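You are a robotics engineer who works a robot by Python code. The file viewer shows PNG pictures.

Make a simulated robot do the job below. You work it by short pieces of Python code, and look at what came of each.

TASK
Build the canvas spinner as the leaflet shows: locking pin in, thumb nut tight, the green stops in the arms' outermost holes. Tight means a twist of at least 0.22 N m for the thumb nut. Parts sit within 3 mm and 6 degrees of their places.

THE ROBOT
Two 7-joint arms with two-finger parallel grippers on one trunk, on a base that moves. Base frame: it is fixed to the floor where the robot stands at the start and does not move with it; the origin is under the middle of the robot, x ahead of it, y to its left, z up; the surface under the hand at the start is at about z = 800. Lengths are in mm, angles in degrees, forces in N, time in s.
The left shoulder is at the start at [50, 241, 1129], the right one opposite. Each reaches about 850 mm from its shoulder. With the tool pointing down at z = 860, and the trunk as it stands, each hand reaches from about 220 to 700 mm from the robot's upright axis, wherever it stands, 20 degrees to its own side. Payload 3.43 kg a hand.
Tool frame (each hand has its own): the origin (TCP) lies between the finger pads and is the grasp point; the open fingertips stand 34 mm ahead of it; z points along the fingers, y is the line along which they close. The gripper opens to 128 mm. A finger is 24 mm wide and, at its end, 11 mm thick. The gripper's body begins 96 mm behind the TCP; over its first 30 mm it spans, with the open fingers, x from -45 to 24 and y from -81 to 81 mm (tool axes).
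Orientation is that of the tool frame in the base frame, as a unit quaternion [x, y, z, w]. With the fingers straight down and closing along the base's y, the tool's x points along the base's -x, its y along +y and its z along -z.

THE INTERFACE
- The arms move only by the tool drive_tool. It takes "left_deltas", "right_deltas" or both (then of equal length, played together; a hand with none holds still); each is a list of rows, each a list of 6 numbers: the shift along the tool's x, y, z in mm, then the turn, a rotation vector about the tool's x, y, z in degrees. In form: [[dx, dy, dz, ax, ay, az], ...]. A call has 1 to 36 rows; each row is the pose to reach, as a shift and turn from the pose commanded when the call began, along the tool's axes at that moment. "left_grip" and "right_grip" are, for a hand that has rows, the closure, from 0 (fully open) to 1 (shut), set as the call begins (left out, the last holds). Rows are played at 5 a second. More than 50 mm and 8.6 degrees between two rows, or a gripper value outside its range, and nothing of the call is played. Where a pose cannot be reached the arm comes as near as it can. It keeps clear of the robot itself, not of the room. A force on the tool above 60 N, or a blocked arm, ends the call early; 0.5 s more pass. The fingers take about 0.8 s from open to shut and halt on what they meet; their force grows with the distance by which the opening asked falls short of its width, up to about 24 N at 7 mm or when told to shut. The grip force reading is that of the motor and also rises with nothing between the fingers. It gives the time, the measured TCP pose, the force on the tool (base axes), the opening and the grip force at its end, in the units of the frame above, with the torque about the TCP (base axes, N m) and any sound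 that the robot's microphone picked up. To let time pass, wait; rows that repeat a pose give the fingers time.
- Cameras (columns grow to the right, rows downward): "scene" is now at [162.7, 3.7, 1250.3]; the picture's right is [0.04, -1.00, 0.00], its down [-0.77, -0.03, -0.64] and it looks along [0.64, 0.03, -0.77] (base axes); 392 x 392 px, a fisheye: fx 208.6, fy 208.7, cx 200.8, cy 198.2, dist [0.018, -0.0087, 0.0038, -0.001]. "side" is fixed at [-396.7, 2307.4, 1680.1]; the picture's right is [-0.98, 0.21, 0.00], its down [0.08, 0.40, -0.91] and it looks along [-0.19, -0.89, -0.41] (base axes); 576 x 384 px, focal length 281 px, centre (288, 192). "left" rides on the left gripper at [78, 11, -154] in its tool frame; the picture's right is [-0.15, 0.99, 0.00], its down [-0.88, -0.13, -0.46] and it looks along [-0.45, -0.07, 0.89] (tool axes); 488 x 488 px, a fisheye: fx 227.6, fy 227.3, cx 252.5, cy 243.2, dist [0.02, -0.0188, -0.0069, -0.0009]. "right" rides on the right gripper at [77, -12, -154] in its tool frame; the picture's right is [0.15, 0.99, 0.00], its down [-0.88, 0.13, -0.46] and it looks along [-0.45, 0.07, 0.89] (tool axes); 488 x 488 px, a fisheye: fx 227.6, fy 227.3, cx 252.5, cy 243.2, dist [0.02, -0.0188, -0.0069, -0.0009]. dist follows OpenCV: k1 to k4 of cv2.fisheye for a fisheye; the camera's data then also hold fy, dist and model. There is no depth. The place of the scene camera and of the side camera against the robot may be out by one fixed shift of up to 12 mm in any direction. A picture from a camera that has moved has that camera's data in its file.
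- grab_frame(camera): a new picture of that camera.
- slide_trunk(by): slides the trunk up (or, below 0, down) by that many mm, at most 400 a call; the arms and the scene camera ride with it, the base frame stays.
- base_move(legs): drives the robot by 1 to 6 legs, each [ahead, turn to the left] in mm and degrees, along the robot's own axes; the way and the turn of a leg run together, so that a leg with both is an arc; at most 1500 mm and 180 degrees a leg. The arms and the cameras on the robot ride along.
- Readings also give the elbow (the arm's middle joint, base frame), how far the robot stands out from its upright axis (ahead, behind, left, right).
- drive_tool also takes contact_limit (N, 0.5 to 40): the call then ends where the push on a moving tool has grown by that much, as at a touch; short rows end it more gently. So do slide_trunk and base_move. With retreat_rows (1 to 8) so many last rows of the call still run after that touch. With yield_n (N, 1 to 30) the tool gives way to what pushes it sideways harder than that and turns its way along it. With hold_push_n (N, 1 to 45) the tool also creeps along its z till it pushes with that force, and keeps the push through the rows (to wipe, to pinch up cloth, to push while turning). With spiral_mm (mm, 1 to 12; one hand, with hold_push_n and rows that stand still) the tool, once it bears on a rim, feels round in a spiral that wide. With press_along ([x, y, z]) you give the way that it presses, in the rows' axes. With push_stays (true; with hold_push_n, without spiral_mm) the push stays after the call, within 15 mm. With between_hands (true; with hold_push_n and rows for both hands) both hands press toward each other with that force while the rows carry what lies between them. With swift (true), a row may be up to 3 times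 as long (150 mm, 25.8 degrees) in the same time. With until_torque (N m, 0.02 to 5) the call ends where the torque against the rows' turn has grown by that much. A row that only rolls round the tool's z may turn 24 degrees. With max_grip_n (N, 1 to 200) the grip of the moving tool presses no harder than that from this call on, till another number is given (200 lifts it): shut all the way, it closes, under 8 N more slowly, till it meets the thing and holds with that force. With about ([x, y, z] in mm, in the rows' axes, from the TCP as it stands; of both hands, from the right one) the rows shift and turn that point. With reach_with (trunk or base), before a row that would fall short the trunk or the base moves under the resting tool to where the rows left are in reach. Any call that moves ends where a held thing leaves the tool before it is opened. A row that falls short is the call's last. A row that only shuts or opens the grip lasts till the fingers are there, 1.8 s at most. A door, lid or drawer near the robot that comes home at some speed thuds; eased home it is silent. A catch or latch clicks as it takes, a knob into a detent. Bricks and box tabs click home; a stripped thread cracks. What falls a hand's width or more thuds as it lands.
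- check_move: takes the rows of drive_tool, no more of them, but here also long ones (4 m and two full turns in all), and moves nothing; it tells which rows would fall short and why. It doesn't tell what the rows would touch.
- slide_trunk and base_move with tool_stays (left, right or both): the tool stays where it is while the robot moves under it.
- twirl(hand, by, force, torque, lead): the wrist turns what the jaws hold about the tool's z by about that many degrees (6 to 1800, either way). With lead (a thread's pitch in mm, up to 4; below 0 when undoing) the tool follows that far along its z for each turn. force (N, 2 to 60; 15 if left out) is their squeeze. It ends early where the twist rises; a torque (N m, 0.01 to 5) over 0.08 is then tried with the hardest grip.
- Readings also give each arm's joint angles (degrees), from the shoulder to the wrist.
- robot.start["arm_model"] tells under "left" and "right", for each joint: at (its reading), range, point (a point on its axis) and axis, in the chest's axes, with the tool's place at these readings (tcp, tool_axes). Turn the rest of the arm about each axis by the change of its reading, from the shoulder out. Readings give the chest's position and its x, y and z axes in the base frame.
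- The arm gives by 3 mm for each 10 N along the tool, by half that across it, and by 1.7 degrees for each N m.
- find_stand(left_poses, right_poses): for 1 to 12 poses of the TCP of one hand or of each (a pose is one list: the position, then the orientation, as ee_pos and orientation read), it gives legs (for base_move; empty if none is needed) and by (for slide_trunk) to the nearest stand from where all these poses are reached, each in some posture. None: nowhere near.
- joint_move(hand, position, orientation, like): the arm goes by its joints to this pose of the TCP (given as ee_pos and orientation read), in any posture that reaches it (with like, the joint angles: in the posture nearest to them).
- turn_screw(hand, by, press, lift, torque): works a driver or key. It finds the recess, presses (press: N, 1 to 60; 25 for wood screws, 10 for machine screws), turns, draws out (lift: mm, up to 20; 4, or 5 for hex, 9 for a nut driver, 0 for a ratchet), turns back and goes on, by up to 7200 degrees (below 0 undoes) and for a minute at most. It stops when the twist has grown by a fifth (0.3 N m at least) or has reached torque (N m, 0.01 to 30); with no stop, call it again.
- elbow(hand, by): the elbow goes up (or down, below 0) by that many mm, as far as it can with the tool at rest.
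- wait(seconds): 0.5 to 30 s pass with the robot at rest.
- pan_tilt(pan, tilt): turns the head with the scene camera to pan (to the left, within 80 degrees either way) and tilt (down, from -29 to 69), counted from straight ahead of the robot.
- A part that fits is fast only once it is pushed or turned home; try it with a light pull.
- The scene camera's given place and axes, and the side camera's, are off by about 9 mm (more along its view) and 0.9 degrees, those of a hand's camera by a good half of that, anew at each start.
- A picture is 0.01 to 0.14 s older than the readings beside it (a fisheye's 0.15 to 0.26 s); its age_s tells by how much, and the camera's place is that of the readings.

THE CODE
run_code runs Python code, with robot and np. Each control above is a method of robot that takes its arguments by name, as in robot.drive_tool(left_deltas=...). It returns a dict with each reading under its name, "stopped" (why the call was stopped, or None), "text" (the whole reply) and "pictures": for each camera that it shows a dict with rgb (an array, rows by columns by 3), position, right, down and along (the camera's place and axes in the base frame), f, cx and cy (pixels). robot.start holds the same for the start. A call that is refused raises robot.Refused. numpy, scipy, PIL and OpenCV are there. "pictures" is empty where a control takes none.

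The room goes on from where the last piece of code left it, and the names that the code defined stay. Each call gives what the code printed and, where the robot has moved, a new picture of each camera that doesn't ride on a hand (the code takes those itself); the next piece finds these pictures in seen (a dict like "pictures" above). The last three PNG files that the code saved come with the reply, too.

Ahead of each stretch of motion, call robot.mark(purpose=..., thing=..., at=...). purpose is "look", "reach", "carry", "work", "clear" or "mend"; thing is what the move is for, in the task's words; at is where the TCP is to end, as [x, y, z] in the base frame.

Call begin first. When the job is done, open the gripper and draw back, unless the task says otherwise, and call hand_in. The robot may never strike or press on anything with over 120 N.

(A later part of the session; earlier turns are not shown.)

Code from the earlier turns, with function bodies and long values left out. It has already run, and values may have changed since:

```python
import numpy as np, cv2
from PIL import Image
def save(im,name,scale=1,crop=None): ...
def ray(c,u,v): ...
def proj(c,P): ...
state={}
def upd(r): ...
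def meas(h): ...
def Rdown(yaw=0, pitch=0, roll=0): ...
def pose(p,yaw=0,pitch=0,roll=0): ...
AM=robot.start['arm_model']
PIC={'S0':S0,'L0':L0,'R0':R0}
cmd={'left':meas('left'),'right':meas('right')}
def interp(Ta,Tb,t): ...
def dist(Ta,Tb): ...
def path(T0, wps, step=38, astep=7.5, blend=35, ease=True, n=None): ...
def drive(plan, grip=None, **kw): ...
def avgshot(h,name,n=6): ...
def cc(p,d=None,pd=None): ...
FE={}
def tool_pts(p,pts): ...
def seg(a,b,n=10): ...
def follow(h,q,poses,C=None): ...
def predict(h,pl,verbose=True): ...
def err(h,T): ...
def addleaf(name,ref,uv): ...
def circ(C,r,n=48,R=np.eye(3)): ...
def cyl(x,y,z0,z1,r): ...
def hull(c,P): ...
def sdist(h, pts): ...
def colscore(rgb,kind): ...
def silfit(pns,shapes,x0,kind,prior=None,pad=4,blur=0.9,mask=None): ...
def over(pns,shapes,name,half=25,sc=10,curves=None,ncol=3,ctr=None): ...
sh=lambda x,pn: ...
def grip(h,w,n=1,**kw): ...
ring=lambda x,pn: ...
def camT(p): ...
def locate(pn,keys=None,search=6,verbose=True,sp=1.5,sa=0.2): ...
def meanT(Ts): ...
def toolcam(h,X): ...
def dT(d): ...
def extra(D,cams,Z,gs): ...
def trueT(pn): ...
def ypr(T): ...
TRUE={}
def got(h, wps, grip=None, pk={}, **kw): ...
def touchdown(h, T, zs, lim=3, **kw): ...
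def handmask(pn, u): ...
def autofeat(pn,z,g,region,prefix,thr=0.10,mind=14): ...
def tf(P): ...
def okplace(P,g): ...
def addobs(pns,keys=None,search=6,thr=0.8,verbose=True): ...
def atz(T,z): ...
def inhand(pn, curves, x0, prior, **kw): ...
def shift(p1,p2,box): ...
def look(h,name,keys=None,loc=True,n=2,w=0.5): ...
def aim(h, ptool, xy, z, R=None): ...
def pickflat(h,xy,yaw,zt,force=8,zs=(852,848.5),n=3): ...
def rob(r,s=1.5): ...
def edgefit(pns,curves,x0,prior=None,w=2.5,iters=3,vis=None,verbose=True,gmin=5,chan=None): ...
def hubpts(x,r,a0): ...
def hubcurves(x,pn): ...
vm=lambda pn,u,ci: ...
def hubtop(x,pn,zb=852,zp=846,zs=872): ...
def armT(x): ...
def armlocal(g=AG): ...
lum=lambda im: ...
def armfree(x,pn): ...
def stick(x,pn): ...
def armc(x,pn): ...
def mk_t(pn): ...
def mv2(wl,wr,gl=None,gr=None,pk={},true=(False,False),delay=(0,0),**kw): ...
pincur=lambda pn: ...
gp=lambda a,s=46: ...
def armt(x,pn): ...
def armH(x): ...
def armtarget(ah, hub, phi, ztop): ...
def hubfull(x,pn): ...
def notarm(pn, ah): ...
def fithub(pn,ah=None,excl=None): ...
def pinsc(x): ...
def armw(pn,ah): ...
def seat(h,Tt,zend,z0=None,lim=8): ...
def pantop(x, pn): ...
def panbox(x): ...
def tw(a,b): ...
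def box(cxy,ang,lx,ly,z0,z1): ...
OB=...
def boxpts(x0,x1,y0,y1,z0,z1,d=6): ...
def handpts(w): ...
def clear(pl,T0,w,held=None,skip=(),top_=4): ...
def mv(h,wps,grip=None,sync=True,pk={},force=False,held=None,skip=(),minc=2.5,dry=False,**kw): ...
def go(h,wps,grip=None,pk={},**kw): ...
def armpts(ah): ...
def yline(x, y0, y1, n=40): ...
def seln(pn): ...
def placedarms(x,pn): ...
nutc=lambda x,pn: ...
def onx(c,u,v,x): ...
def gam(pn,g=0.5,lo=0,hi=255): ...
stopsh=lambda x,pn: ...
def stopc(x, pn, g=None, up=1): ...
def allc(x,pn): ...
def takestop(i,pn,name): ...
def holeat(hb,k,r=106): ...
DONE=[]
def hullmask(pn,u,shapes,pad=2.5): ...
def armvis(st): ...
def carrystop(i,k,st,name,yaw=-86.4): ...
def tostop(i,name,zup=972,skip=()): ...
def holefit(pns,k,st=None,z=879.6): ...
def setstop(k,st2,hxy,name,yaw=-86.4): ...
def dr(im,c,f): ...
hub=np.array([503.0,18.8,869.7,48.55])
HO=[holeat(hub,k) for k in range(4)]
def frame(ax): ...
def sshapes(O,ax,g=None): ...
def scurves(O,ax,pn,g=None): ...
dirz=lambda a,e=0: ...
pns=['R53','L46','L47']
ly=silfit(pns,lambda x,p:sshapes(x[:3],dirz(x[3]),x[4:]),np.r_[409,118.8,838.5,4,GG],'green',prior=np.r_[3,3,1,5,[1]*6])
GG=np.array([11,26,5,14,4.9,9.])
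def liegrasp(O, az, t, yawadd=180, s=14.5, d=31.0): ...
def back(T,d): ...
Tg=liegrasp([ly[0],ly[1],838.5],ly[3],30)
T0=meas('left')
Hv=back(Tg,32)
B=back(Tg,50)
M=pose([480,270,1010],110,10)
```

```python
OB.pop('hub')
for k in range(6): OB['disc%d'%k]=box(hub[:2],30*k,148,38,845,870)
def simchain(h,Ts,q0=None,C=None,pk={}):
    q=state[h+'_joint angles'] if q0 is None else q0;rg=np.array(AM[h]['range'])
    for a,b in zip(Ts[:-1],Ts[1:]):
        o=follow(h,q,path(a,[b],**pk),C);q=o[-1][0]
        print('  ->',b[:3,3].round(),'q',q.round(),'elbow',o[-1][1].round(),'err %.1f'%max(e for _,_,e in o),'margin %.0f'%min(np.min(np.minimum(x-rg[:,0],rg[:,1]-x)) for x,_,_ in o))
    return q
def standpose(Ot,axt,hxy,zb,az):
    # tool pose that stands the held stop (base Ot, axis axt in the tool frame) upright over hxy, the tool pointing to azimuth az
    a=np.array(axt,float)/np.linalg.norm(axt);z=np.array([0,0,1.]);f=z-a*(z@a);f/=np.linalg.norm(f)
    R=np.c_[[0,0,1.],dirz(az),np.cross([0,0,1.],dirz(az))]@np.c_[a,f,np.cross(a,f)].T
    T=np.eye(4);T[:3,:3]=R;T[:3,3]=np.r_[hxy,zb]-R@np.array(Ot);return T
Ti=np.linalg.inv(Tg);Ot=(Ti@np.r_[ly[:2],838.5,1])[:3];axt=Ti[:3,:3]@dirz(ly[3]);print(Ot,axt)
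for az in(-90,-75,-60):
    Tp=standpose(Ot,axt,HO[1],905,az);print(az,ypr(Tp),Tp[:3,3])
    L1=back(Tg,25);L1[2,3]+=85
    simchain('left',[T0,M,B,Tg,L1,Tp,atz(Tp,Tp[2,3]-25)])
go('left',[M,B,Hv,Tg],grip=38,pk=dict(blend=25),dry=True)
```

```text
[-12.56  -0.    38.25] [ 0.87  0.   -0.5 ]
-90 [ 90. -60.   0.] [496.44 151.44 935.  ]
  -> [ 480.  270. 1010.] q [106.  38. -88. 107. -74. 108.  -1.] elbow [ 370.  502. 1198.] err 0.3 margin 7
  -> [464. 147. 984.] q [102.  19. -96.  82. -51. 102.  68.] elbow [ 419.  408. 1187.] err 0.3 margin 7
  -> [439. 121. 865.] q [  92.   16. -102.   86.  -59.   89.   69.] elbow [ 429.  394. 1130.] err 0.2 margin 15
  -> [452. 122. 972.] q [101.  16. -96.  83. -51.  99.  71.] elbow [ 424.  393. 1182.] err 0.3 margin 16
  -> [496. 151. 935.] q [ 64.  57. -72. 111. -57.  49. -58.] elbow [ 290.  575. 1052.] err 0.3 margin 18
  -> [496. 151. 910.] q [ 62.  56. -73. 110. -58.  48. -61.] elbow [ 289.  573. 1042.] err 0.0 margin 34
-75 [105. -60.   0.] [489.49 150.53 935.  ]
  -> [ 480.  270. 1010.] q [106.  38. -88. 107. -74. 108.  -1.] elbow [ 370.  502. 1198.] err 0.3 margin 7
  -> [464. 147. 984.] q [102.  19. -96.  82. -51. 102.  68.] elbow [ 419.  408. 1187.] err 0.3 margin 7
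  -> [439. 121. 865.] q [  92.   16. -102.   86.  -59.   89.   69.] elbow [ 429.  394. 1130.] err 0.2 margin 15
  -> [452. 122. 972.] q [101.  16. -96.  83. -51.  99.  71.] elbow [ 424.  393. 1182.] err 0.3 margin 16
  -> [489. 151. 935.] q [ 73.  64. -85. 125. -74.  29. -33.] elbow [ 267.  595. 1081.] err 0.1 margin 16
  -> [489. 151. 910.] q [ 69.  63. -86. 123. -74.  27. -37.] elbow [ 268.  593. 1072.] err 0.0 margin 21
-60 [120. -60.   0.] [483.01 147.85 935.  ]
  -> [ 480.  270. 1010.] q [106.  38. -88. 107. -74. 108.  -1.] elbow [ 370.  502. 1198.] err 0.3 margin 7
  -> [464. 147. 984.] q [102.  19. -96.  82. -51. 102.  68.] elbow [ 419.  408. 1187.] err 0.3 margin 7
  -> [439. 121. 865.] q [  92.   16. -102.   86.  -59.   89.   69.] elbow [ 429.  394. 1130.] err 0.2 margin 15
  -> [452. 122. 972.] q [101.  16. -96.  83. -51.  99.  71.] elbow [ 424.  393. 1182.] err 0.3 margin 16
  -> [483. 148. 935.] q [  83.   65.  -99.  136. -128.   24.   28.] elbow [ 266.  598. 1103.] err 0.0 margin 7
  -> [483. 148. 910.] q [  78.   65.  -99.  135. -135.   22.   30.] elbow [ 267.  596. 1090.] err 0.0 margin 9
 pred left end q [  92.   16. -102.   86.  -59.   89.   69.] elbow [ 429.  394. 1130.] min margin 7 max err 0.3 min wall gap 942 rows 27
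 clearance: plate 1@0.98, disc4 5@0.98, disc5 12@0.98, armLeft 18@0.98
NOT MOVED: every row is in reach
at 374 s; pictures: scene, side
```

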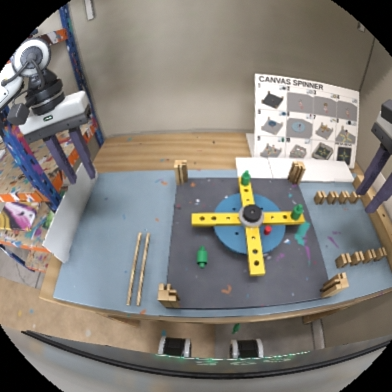

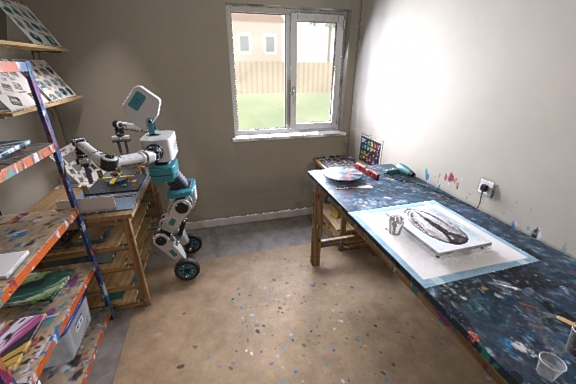

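```python
def planexy(c,uvs):
    d=np.array([ray(c,*u)[:2] for u in uvs]);d/=np.linalg.norm(d,axis=1)[:,None];print(d.round(2).tolist());return c['position'][:2],d.mean(0)
p1,d1=planexy(cc('L41'),[(360,228),(420,295),(460,345)]);p2,d2=planexy(cc('S11'),[(10,135),(30,172),(50,200)])
t=np.linalg.solve(np.c_[d1,-d2],p2-p1);print('shelf post',p1+d1*t[0])
robot.mark(purpose='mend',thing='green stop lying on the plate',at=[float(v) for v in Tg[:3,3]])
r=go('left',[M,B,Hv],grip=38,pk=dict(blend=25))
if r:
    look('left','L48',n=4)
    l2=silfit(['L48'],lambda x,p:sshapes([x[0],x[1],838.5],dirz(x[2]),ly[4:]),np.r_[ly[:2],ly[3]],'green',prior=np.r_[3,3,5],mask=lambda pn,u:handmask(pn,u));print(l2)
    over(['L48'],lambda p:sshapes([l2[0],l2[1],838.5],dirz(l2[2])),'a.png',half=50,sc=8)
```

```text
[[0.43, 0.9], [0.43, 0.9], [0.42, 0.91]]
[[0.53, 0.85], [0.52, 0.85], [0.52, 0.85]]
shelf post [556.07 612.48]
 pred left end q [  95.   15. -100.   83.  -56.   93.   68.] elbow [ 429.  391. 1148.] min margin 7 max err 0.2 min wall gap 940 rows 26
 clearance: disc4 14@0.98, disc5 19@0.98, armLeft 24@0.98, disc3 28@0.98
t=379.2 stopped=None
 left pos [454.6, 120.9, 901.4] F [-0.3, 0.4, -0.9] Tq [0.0, 0.01, -0.03] open 37.9 gf 0.1 q [100.6, 13.8, -108.1, 82.4, -49.7, 88.7, 64.2] elbow [426.3, 381.8, 1173.0]
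 left joints allow a turn about the tool's z of: [240.0, -130.0]
 wait: F [-0.5, -0.1, -0.5] Tq [-0.04, -0.01, -0.02] open 37.9 gf 0.0 []
L48 n 7 med 0.18 max 0.64 delta [ 1.33 -2.91 -0.53 -0.11  0.06 -0.  ] true-read at tip [ 1.69 -1.77 -1.72]
 true [457.74 120.28 902.06] ypr [-176.06   30.1     0.03] read [454.9 121.  901.9]
[404.78 118.58   4.62]
at 380 s; pictures: scene, side, a.png
```

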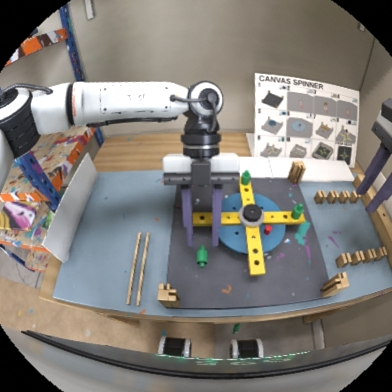

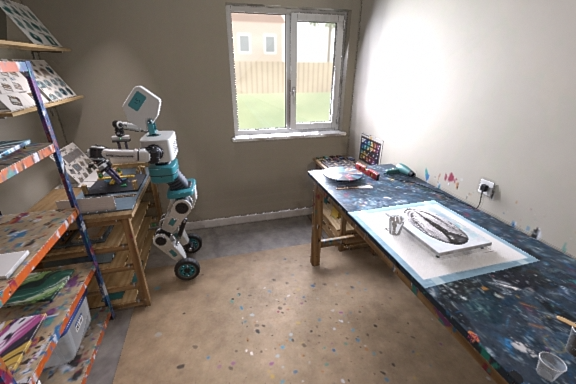

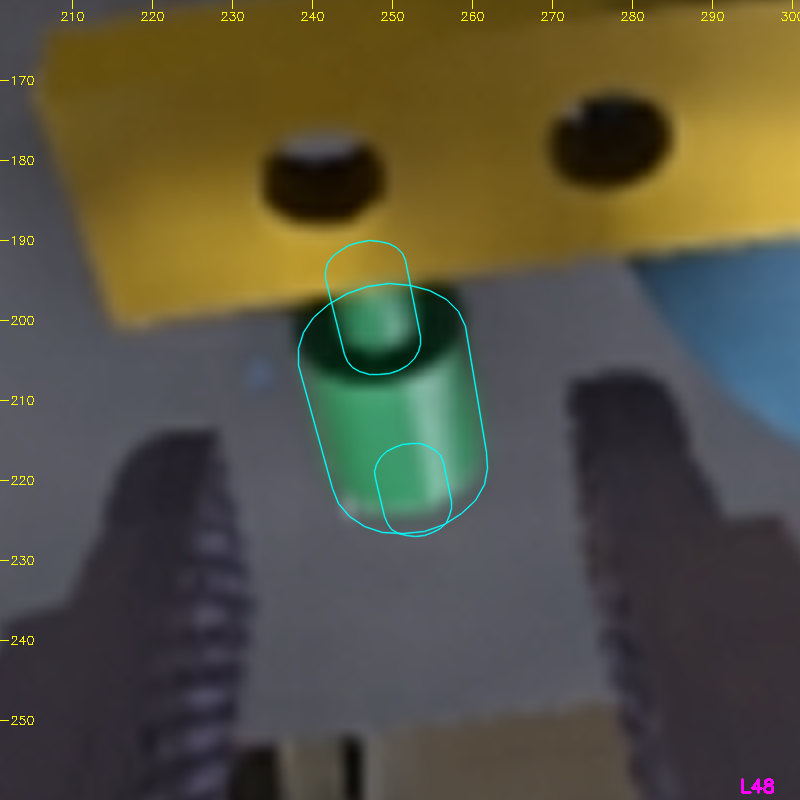

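```python
over(['L48'],lambda p:sshapes([ly[0],ly[1],838.5],dirz(ly[3])),'a.png',half=55,sc=8,ctr=[440,120,845],curves=lambda p:placedarms(hub,p)[8:16])
save(PIC['L48'],'b.png',2)
```

```text
at 380 s; pictures: a.png, b.png
```

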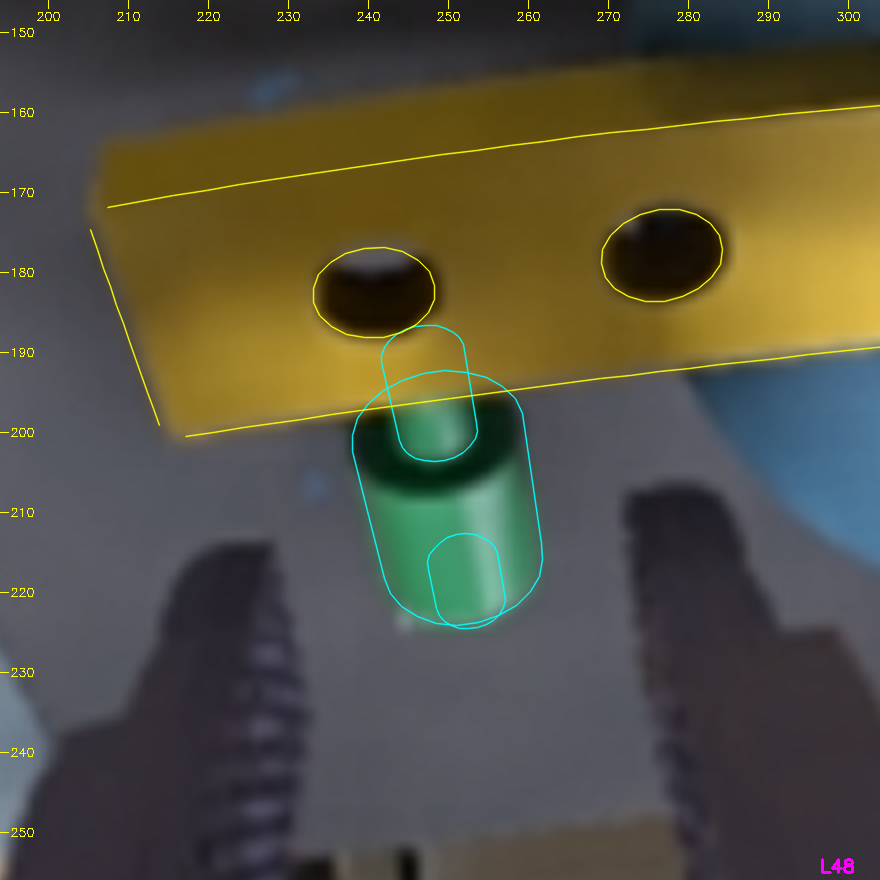

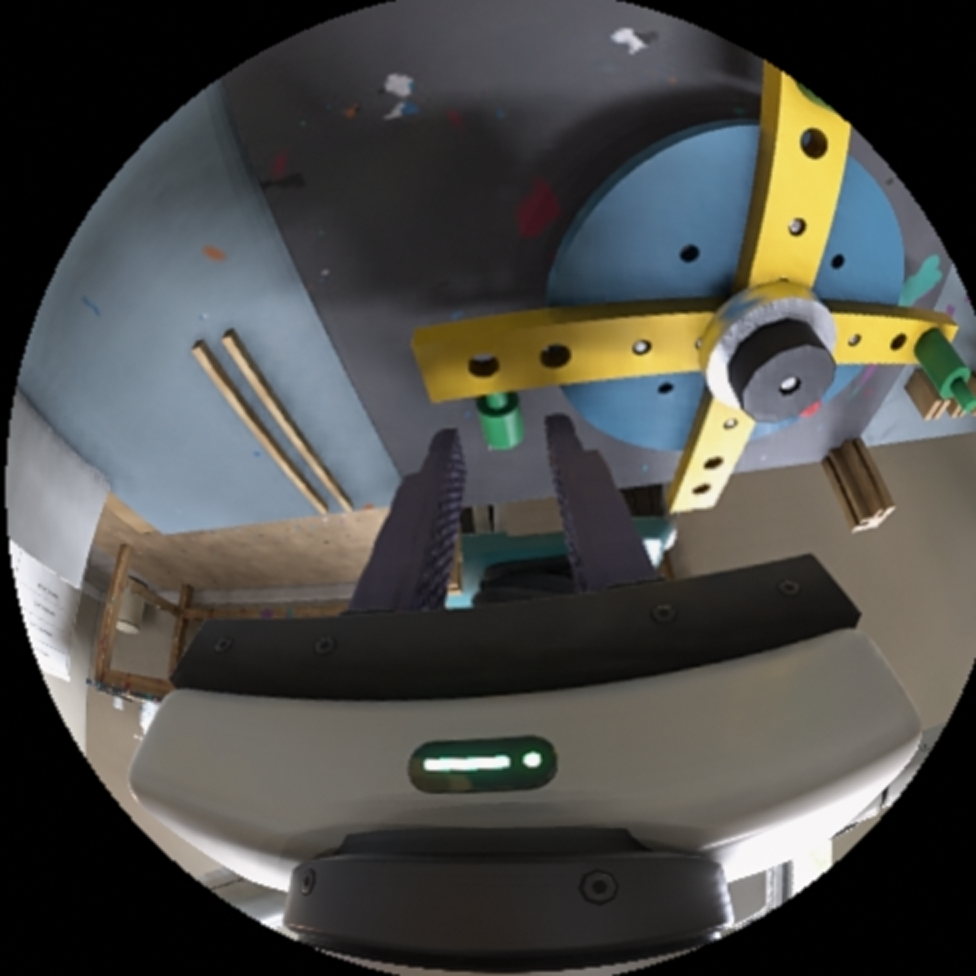

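```python
cmd['left']=TRUE['left'].copy()
Tg=liegrasp([ly[0],ly[1]+0.2,838.5],ly[3],30,s=14.2,d=31.0)
a=back(Tg,22);a[2,3]+=6
r=drive({'left':[a,back(Tg,14),back(Tg,7),back(Tg,2.5),Tg,back(Tg,-0.8)]},contact_limit=3)
r=grip('left',0,n=1,max_grip_n=12)
look('left','L49',n=4)
Ti=np.linalg.inv(TRUE['left']);Ot=(Ti@np.r_[ly[:2],838.5,1])[:3];axt=Ti[:3,:3]@dirz(ly[3]);print(Ot,axt)
over(['L49'],lambda p:sshapes([ly[0],ly[1],838.5],dirz(ly[3])),'a.png',half=35,sc=12)
```

```text
[left off target by 4.7 mm 0.3 deg]
t=382.1 stopped=None
 left pos [435.5, 121.6, 868.1] F [0.9, 0.2, 1.5] Tq [-0.03, -0.05, 0.05] open 37.8 gf 0.1 q [97.9, 15.0, -109.9, 87.2, -52.5, 83.4, 65.9] elbow [428.8, 390.5, 1156.0]
 left joints allow a turn about the tool's z of: [250.0, -130.0]
t=383.4 stopped=None
 left pos [435.2, 122.9, 866.5] F [1.1, 0.1, 0.6] Tq [0.0, 0.02, 0.01] open 21.0 gf 11.9 q [97.9, 14.9, -110.1, 87.3, -52.6, 83.4, 66.2] elbow [428.8, 390.5, 1156.0]
 left joints allow a turn about the tool's z of: [250.0, -130.0]
 wait: F [-0.2, -0.5, 0.6] Tq [0.0, -0.04, 0.01] open 21.0 gf 12.0 []
L49 n 5 med 0.18 max 0.40 delta [ 1.44 -2.35 -1.46 -0.01 -0.02 -0.04] true-read at tip [ 2.41 -1.58 -1.05]
 true [438.35 121.45 865.65] ypr [-175.79   30.01   -0.26] read [435.2 122.9 866.4]
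[-11.57   0.85  38.04] [ 0.87  0.   -0.5 ]
at 384 s; pictures: scene, side, a.png
```

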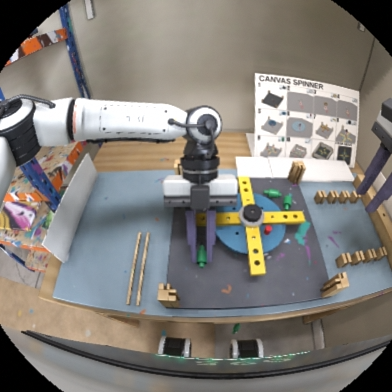

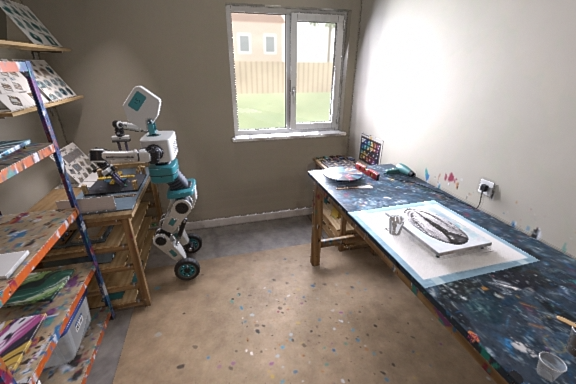

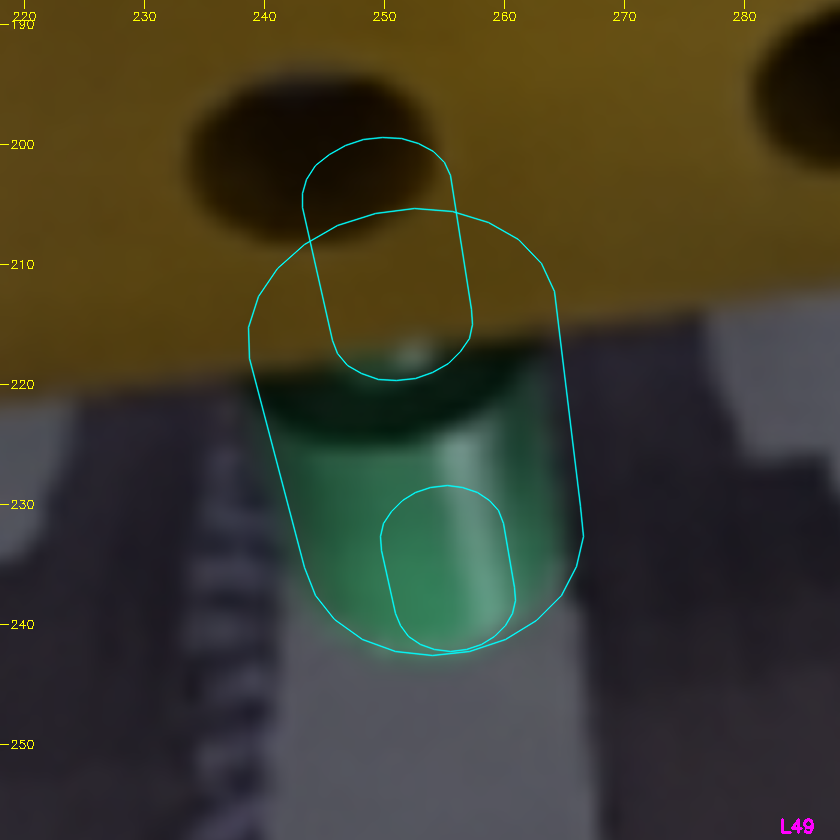

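```python
look('right','R55',w=0,n=6);avgshot('scene','S13',6);locate('S13')
h2=edgefit(['R55'],placedarms,hub,prior=np.array([1,1,1,3]),chan=lum,vis=vm)
A=cv2.resize(PIC['R54']['rgb'][0:140,200:410],None,fx=4.5,fy=4.5,interpolation=cv2.INTER_CUBIC);B_=cv2.resize(PIC['R55']['rgb'][0:140,200:410],None,fx=4.5,fy=4.5,interpolation=cv2.INTER_CUBIC)
Image.fromarray(np.vstack([A,B_])).save('a.png')
save(PIC['L49'],'b.png',2)
save(PIC['S13'],'c.png',6,(150,120,330,300))
print(r['text'])
```

```text
R55 n 19 med 0.10 max 0.27 delta [ 1.79  0.35  0.83 -0.08  0.03  0.02] true-read at tip [ 2.05 -0.53 -0.47]
 true [ 482.75 -214.9  1009.54] ypr [-86.39   0.06   0.01] read [ 482.5 -214.5 1008.9]
S13 n 15 med 0.13 max 0.34 delta [-0.57  0.19 -0.47 -0.06 -0.12  0.01] true-read at tip [-0.74  1.47 -0.3 ]
fit [503.13  19.17 868.65  48.86] n 501 med res 0.20 px
time: 383.4
left_ee_pos: [435.2, 122.9, 866.5]
left_orientation: [0.966, 0.034, -0.257, 0.01]
left_ft_force: [1.1, 0.1, 0.6]
left_mean force: [0.03, 0.11, 0.43]
left_torque: [0.0, 0.02, 0.01]
left_opening: 21.0
left_gripper_force: 11.9
left_joint angles: [97.9, 14.9, -110.1, 87.3, -52.6, 83.4, 66.2]
left_elbow: [428.8, 390.5, 1156.0]
right_ee_pos: [482.5, -214.4, 1008.9]
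right_orientation: [0.684, 0.729, 0.001, 0.0]
right_ft_force: [-0.2, -0.1, -0.4]
right_mean force: [0.11, -0.07, -0.08]
right_torque: [-0.03, 0.02, -0.04]
right_opening: 36.0
right_gripper_force: 0.0
right_joint angles: [98.0, 64.6, -75.9, 113.6, -77.8, 108.0, -40.8]
right_elbow: [295.4, -428.4, 1148.0]
left joints allow a turn about the tool's z of: [250.0, -130.0]
trunk travel left (down, up): [-294.0, 107.0]
robot x, y, heading: [87.6, 81.5, 1.6]
stands out: [528.0, 280.0, 369.0, 579.0]
chest position: [83.2, 78.0, 1122.8]
chest axes: [[0.9997, 0.025, 0.0], [-0.025, 0.9997, 0.0], [0.0, 0.0, 1.0]]
head pan, tilt: [2.3, 50.2]
at 384 s; pictures: a.png, b.png, c.png
```

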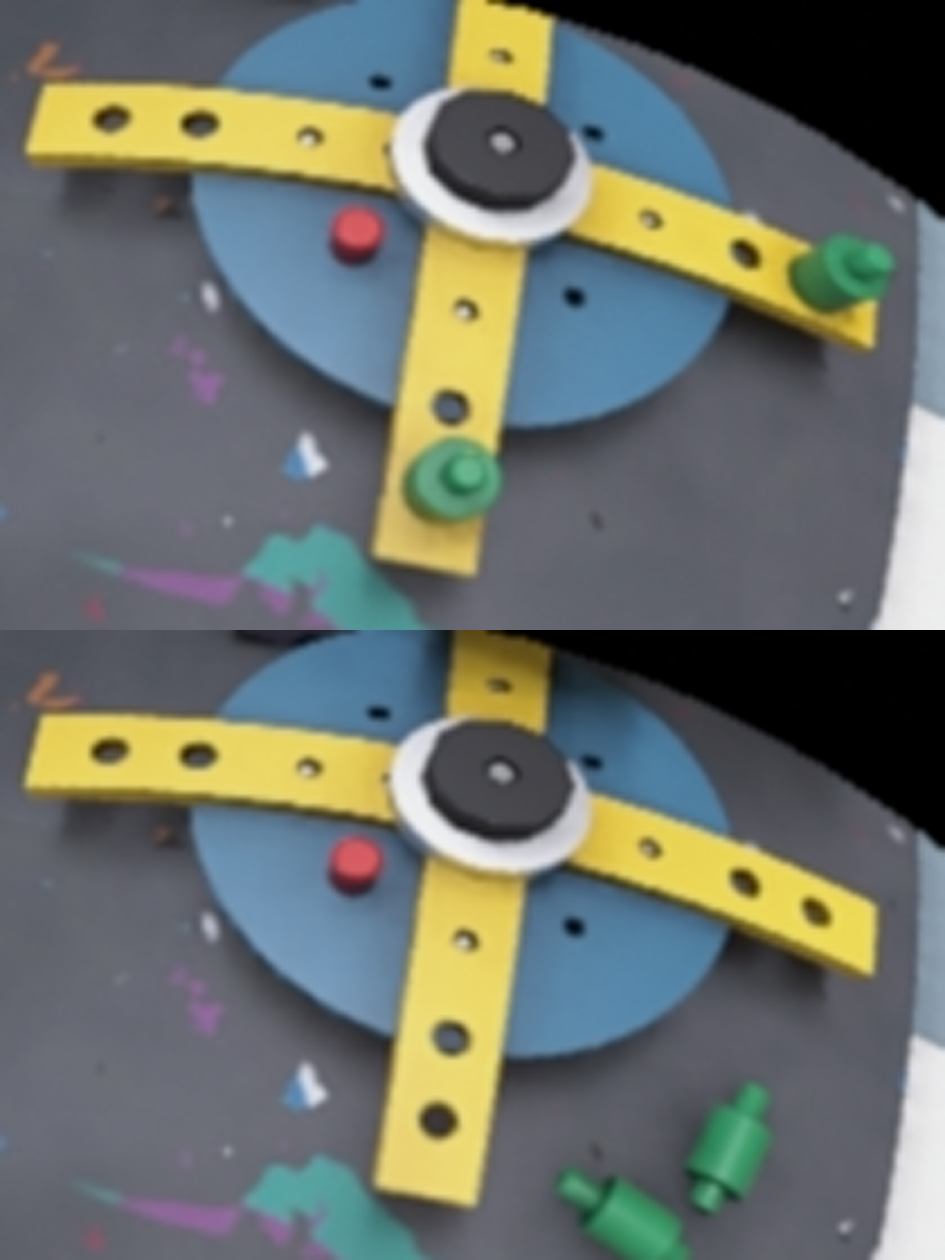

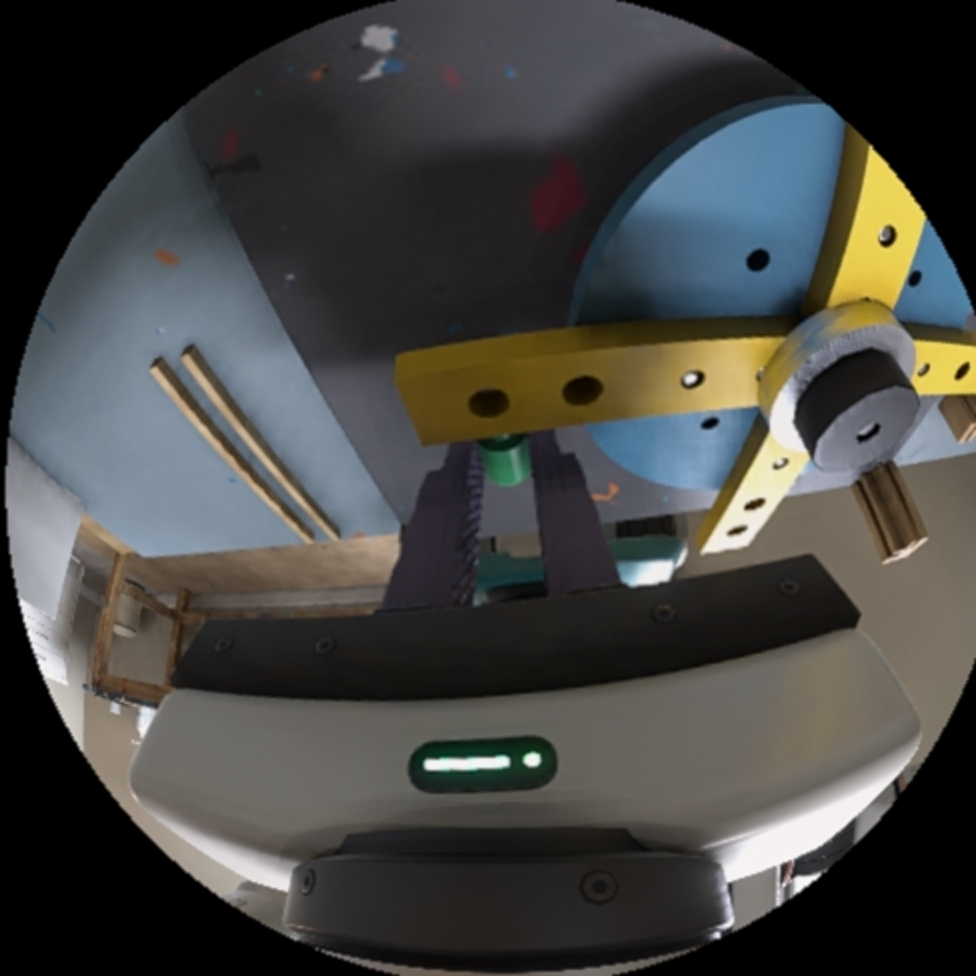

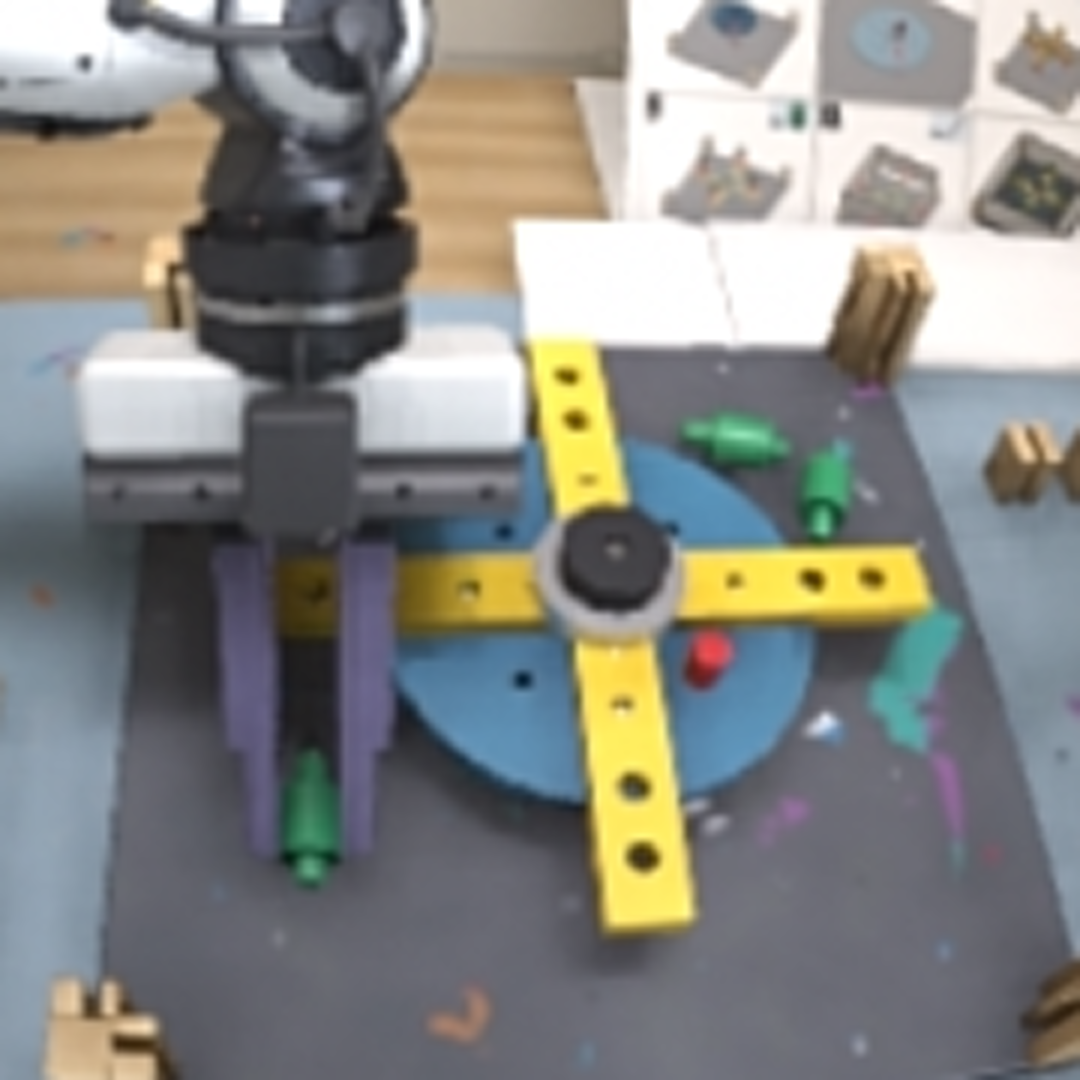

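```python
def track(cam,ref,pts,n,dt=0.5,hw=7):
    g=lambda im:cv2.GaussianBlur(im.astype(np.float32).mean(-1),(0,0),0.7)
    R0=g(PIC[ref]['rgb']);uv=proj(cc(ref),np.array(pts,float)).astype(np.float32);out=[]
    for i in range(n):
        r=robot.wait(seconds=dt);upd(r);p=robot.grab_frame(camera=cam)['pictures'][cam];I=g(p['rgb'])
        I=(I-I.mean())/I.std()*R0.std()+R0.mean()
        q,s,e=cv2.calcOpticalFlowPyrLK(np.clip(R0,0,255).astype(np.uint8),np.clip(I,0,255).astype(np.uint8),uv.reshape(-1,1,2),None,winSize=(2*hw+1,2*hw+1),maxLevel=1)
        d=q.reshape(-1,2)-uv;out.append(d);print('%.1f'%r['time'],' '.join('%5.2f,%5.2f'%tuple(x) for x in d),[l for l in r['text'].split('\n') if 'heard' in l])
    return np.array(out)
pts=[[*holeat(hub,k),879.7] for k in (0,2,3)]+[[472.4,-15.4,889],[503,19,903],[*FE[[k for k in FE if k[0]=='p' and not FE[k].get('dead')][0]]['P']]]
o=track('right','R55',pts[:5],24,1.0)
```

```text
385.0  0.00,-0.02 -0.01,-0.02 -0.02,-0.01  0.01, 0.01  0.00,-0.00 []
386.0 -0.01,-0.02 -0.01,-0.02 -0.01,-0.01  0.01,-0.00 -0.01, 0.01 []
387.0  0.00,-0.01 -0.01,-0.01 -0.02,-0.01  0.01, 0.01  0.00,-0.00 []
388.0 -0.00,-0.01 -0.02,-0.01 -0.00,-0.00 -0.01, 0.01 -0.00,-0.00 []
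389.0  0.02,-0.02 -0.00,-0.02 -0.01,-0.01 -0.00,-0.02  0.01, 0.00 []
390.0  0.01,-0.01 -0.02,-0.02 -0.00,-0.01  0.01,-0.01  0.04,-0.03 []
391.0  0.01,-0.01 -0.01,-0.02 -0.01,-0.01 -0.00, 0.02  0.02,-0.00 []
392.0  0.01,-0.02 -0.01,-0.02 -0.01,-0.01  0.02, 0.02  0.01,-0.01 []
393.0  0.02,-0.01 -0.00,-0.02 -0.01,-0.01  0.02, 0.01  0.04,-0.02 []
394.0  0.02,-0.02 -0.01,-0.02 -0.01,-0.01  0.01,-0.02  0.04,-0.03 []
395.0  0.01,-0.01 -0.02,-0.01 -0.01,-0.01  0.00, 0.01 -0.01, 0.00 []
396.0  0.01,-0.02 -0.02,-0.01 -0.01,-0.01  0.01,-0.01  0.04,-0.03 []
397.0  0.01,-0.01 -0.01,-0.02 -0.01,-0.01 -0.01,-0.02  0.05,-0.02 []
398.0  0.01,-0.01 -0.01,-0.01  0.00,-0.01  0.00, 0.01 -0.01,-0.00 []
399.0 -0.00,-0.01 -0.01,-0.02 -0.01,-0.01  0.02,-0.01  0.01, 0.00 []
400.0  0.00,-0.02 -0.01,-0.02 -0.01,-0.02  0.01, 0.03  0.01,-0.00 []
401.0 -0.00,-0.01 -0.01,-0.02 -0.01,-0.01 -0.02, 0.00 -0.01, 0.00 []
402.0  0.01,-0.01 -0.01,-0.01 -0.01,-0.01  0.01,-0.01  0.05,-0.03 []
403.0  0.01,-0.01 -0.02,-0.02 -0.01,-0.01  0.00,-0.01  0.01,-0.01 []
404.0  0.00,-0.02 -0.01,-0.02 -0.01,-0.01  0.01,-0.01  0.02,-0.00 []
405.0  0.01,-0.01 -0.00,-0.02 -0.01,-0.01  0.01, 0.01  0.00, 0.00 []
406.0  0.00,-0.01  0.00,-0.02 -0.02,-0.01  0.01, 0.02  0.02, 0.00 []
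407.0 -0.00,-0.01 -0.01, 0.00 -0.01,-0.01  0.01, 0.01 -0.01,-0.01 []
408.0 -0.00,-0.02 -0.01,-0.02 -0.00,-0.02 -0.00, 0.01 -0.00,-0.00 []
at 408 s; pictures: scene, side
```

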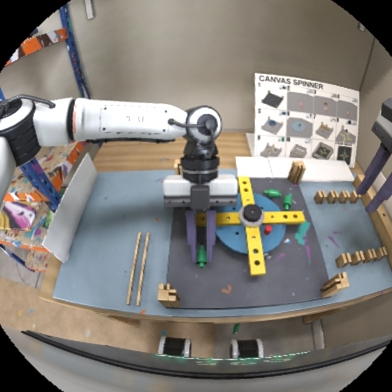

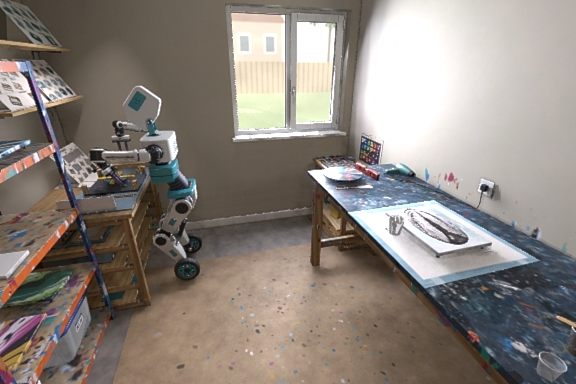

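```python
def dvis(pn,u,ci):
    sh=[np.vstack([P for P in armc([hub[0]+26*np.cos(np.radians(a)),hub[1]+26*np.sin(np.radians(a)),z,a],pn)[:4]]+[P for P in armc([hub[0]+26*np.cos(np.radians(a)),hub[1]+26*np.sin(np.radians(a)),870,a],pn)[:4]]) for a,z in [(3.8+90*k,880) for k in range(4)]]
    return vm(pn,u,ci)&hullmask(pn,u,sh,2)
blue=lambda im:200*(im[...,2]-im[...,0])/(im.sum(-1)+30)*3
dd=edgefit(['R53','R35','R31'],lambda x,p:[circ([x[0],x[1],869.7],x[2],120)],[503,19,75],prior=np.array([2,2,5]),vis=dvis,chan=blue,w=3)
T=PIC['L49']['T']
for w in (38,21):
    P=handpts(w)@T[:3,:3].T+T[:3,3];m=(P[:,2]<871)&(P[:,2]>850);print(w,'min radius of hand below disc top',np.hypot(P[m,0]-dd[0],P[m,1]-dd[1]).min())
over(['L49','L48','S13','R53'],None,'a.png',half=70,sc=5,ncol=2,ctr=[470,70,870],curves=lambda p:[circ([dd[0],dd[1],869.7],dd[2],120)])
```

```text
fit [501.83  17.77  75.5 ] n 6 med res 0.04 px
38 min radius of hand below disc top 80.99491012000611
21 min radius of hand below disc top 88.53282416023882
at 408 s; pictures: a.png
```

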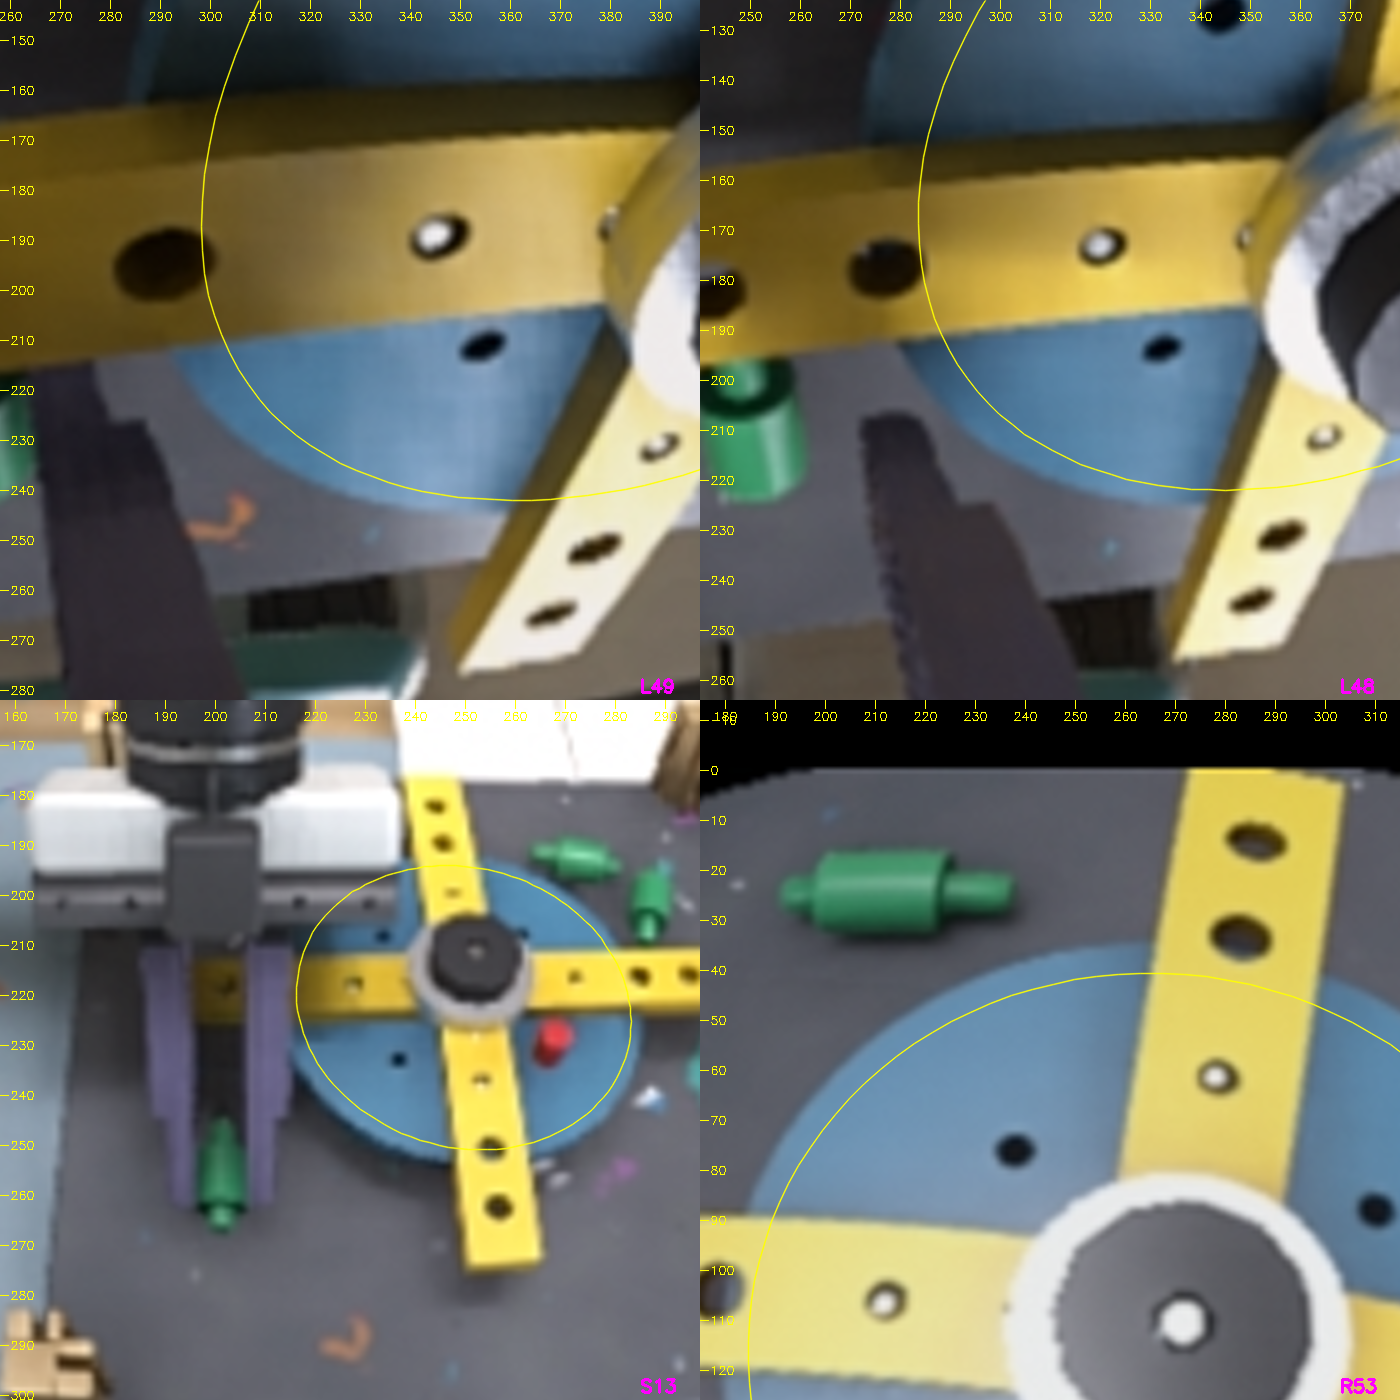

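```python
for k in range(6): OB.pop('disc%d'%k)
OB.pop('pstop0');OB.pop('pstop3');DONE[:]=[]
CY={'disc':(hub[0],hub[1],80.5,853,870)}
OB.pop('nut');OB.pop('clamp');OB.pop('stud');OB.pop('lockpin')
CY.update(nut=(hub[0],hub[1],21,890,905),clamp=(hub[0],hub[1],28.5,880,890),lockpin=(473,-15.7,7.5,870,889))
for n,k in(('armFar',0),('armLeft',1),('armNear',2),('armRight',3)): OB[n]=box(holeat(hub,k,72),hub[3]-45+90*k,112,28.2,869.7,879.8)
def clear(pl,T0,w,held=None,skip=(),top_=5):
    P=handpts(w) if held is None else np.vstack([handpts(w),held]);best={}
    Ts=[];prev=T0
    for T in pl:
        k=max(1,int(max(dist(prev,T)[0]/6,dist(prev,T)[1]/2.5)));Ts+=[interp(prev,T,t) for t in np.linspace(0,1,k+1)[1:]];prev=T
    for i,T in enumerate(Ts):
        W=P@T[:3,:3].T+T[:3,3]
        for k,o in list(OB.items())+list(CY.items()):
            if k in skip: continue
            if len(o)==2: q=np.abs((W-o[0][:3,3])@o[0][:3,:3])-o[1]
            else: q=np.c_[np.hypot(W[:,0]-o[0],W[:,1]-o[1])-o[2],np.abs(W[:,2]-(o[3]+o[4])/2)-(o[4]-o[3])/2]
            d=(np.linalg.norm(np.maximum(q,0),axis=1)+np.minimum(q.max(1),0)).min()
            if k not in best or d<best[k][0]: best[k]=(d,i/len(Ts))
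    o=sorted(best.items(),key=lambda a:a[1][0])[:top_];print(' clearance:',', '.join('%s %.0f@%.2f'%(k,d,t) for k,(d,t) in o));return o[0][1][0]
OB['shelfpost']=box((556,612),4,50,50,0,2000)
Ot=np.array([-11.6,0,38.0]);axt=np.array([0.866,0,-0.5])
Tp=standpose(Ot,axt,HO[1],897,-88);T0=meas('left')
L1=T0.copy();L1[:3,3]+=[4,6,40];L2=T0.copy();L2[:3,3]+=[14,22,100]
Bp=atz(Tp,Tp[2,3]+35)
robot.mark(purpose='mend',thing='green stop, back into the left arm',at=[float(v) for v in standpose(Ot,axt,HO[1],881,-88)[:3,3]])
held=np.vstack(sshapes(Ot,axt))
r=go('left',[L1,L2,Bp,Tp],pk=dict(blend=20,astep=7),held=held,skip=('plate',),minc=4)
if r:
    look('left','L50',n=4);look('right','R56',w=0,n=4);avgshot('scene','S14',4);locate('S14')
    O=tool_pts(PIC['L50'],[Ot])[0];ax=TRUE['left'][:3,:3]@axt;print(O,ax)
    over(['L50','R56','S14'],lambda p:sshapes(O,ax),'a.png',half=28,sc=10,curves=lambda p:[circ([*HO[1],879.7],5.3)])
```

```text
pred left end q [ 71.  59. -82. 113. -54.  43. -59.] elbow [ 289.  580. 1067.] min margin 23 max err 0.3 min wall gap 944 rows 22
 clearance: armLeft 8@0.98, disc 13@0.00, nut 45@0.00, clamp 56@0.00, post-1+1 63@0.00
t=412.8 stopped=None
 left pos [496.5, 150.4, 925.2] F [-0.4, -0.6, -0.4] Tq [0.02, 0.02, -0.04] open 21.0 gf 11.1 q [70.3, 58.6, -81.6, 112.2, -53.7, 42.8, -59.9] elbow [292.7, 578.6, 1067.6]
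 left joints allow a turn about the tool's z of: [120.0, -280.0]
 wait: F [0.5, 0.8, -1.1] Tq [0.03, -0.04, -0.01] open 21.0 gf 10.9 []
Traceback (most recent call last):
  File "code140", line 30, in <module>
    look('left','L50',n=4);look('right','R56',w=0,n=4);avgshot('scene','S14',4);locate('S14')
    ~~~~^^^^^^^^^^^^^^^^^^
  File "code46", line 7, in look
    if loc: locate(name,keys,search=4)
            ~~~~~~^^^^^^^^^^^^^^^^^^^^
  File "code35", line 12, in locate
    addobs([pn],keys,search,0.86,False)
    ~~~~~~^^^^^^^^^^^^^^^^^^^^^^^^^^^^^
  File "code42", line 48, in addobs
    uv,sc,off=track(cr,c,P,f['half'],search,2,U,V)
              ~~~~~^^^^^^^^^^^^^^^^^^^^^^^^^^^^^^^
TypeError: track() takes from 4 to 6 positional arguments but 8 were given
at 413 s; pictures: scene, side
```

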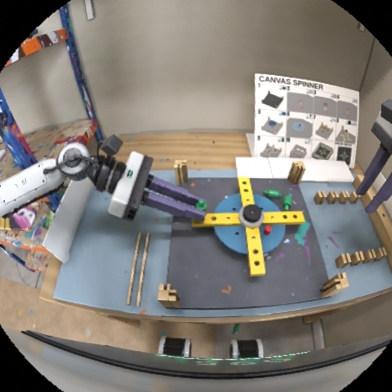

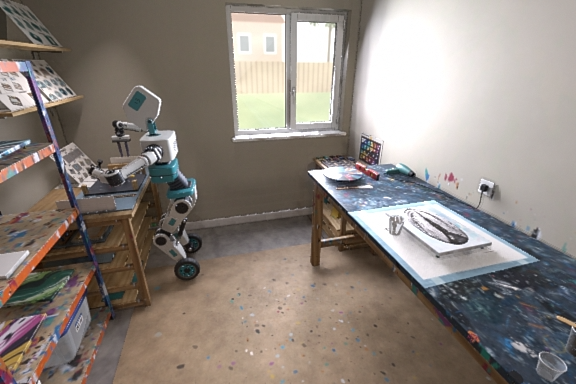

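```python
import linecache,ast
watch=track
cands=[]
for k in list(linecache.cache):
    if k.startswith('code'):
        src=''.join(linecache.getlines(k))
        try: tr=ast.parse(src)
        except Exception: continue
        for n in tr.body:
            if isinstance(n,ast.FunctionDef) and n.name=='track': cands.append((int(k[4:]),ast.get_source_segment(src,n)))
cands.sort();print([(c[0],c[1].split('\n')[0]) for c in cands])
src=[c for c in cands if 'cam,ref' not in c[1]][-1][1];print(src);exec(src)
ALLDEF=set(k for k,v in globals().items() if callable(v));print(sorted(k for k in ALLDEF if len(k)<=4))
look('left','L50',w=0,n=4);look('right','R56',w=0,n=4);avgshot('scene','S14',4);locate('S14')
O=tool_pts(PIC['L50'],[Ot])[0];ax=TRUE['left'][:3,:3]@axt;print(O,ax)
over(['L50','R56','S14'],lambda p:sshapes(O,ax),'a.png',half=28,sc=10,curves=lambda p:[circ([*HO[1],879.7],5.3)])
save(PIC['L50'],'b.png',2)
```

```text
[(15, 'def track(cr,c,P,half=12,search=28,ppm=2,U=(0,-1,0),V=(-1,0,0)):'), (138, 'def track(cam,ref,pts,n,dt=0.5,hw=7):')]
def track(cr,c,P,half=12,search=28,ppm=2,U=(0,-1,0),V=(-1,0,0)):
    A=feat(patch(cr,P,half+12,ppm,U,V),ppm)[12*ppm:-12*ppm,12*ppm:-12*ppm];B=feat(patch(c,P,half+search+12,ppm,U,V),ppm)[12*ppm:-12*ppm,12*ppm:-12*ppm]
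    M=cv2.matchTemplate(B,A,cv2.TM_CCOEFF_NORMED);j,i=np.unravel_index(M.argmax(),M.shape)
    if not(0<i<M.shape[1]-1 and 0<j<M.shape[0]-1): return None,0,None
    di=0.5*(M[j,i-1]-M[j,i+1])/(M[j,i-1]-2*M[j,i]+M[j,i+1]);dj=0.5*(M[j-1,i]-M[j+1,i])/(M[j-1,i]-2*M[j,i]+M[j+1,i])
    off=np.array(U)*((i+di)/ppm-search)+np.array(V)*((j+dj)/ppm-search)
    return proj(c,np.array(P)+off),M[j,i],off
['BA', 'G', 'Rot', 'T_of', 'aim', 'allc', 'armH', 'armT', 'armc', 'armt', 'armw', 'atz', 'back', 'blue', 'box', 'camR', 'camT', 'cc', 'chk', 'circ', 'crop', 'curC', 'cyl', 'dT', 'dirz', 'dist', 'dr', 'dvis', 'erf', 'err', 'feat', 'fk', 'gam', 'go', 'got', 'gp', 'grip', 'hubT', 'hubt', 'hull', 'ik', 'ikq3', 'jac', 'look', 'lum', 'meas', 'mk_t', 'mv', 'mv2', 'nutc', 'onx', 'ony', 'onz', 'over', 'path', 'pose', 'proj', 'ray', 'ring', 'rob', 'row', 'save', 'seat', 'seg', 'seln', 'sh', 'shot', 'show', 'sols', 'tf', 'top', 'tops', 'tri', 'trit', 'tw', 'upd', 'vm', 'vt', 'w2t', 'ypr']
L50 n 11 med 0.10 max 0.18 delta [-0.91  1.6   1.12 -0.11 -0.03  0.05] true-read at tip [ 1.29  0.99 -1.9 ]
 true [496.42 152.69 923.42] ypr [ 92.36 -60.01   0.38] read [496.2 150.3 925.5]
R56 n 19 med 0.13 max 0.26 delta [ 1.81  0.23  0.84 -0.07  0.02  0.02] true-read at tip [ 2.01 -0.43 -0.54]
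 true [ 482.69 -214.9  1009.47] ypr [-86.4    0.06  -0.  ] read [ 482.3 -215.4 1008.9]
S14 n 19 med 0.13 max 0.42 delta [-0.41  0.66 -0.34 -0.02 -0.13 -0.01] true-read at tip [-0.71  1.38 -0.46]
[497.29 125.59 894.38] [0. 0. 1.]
at 413 s; pictures: a.png, b.png
```

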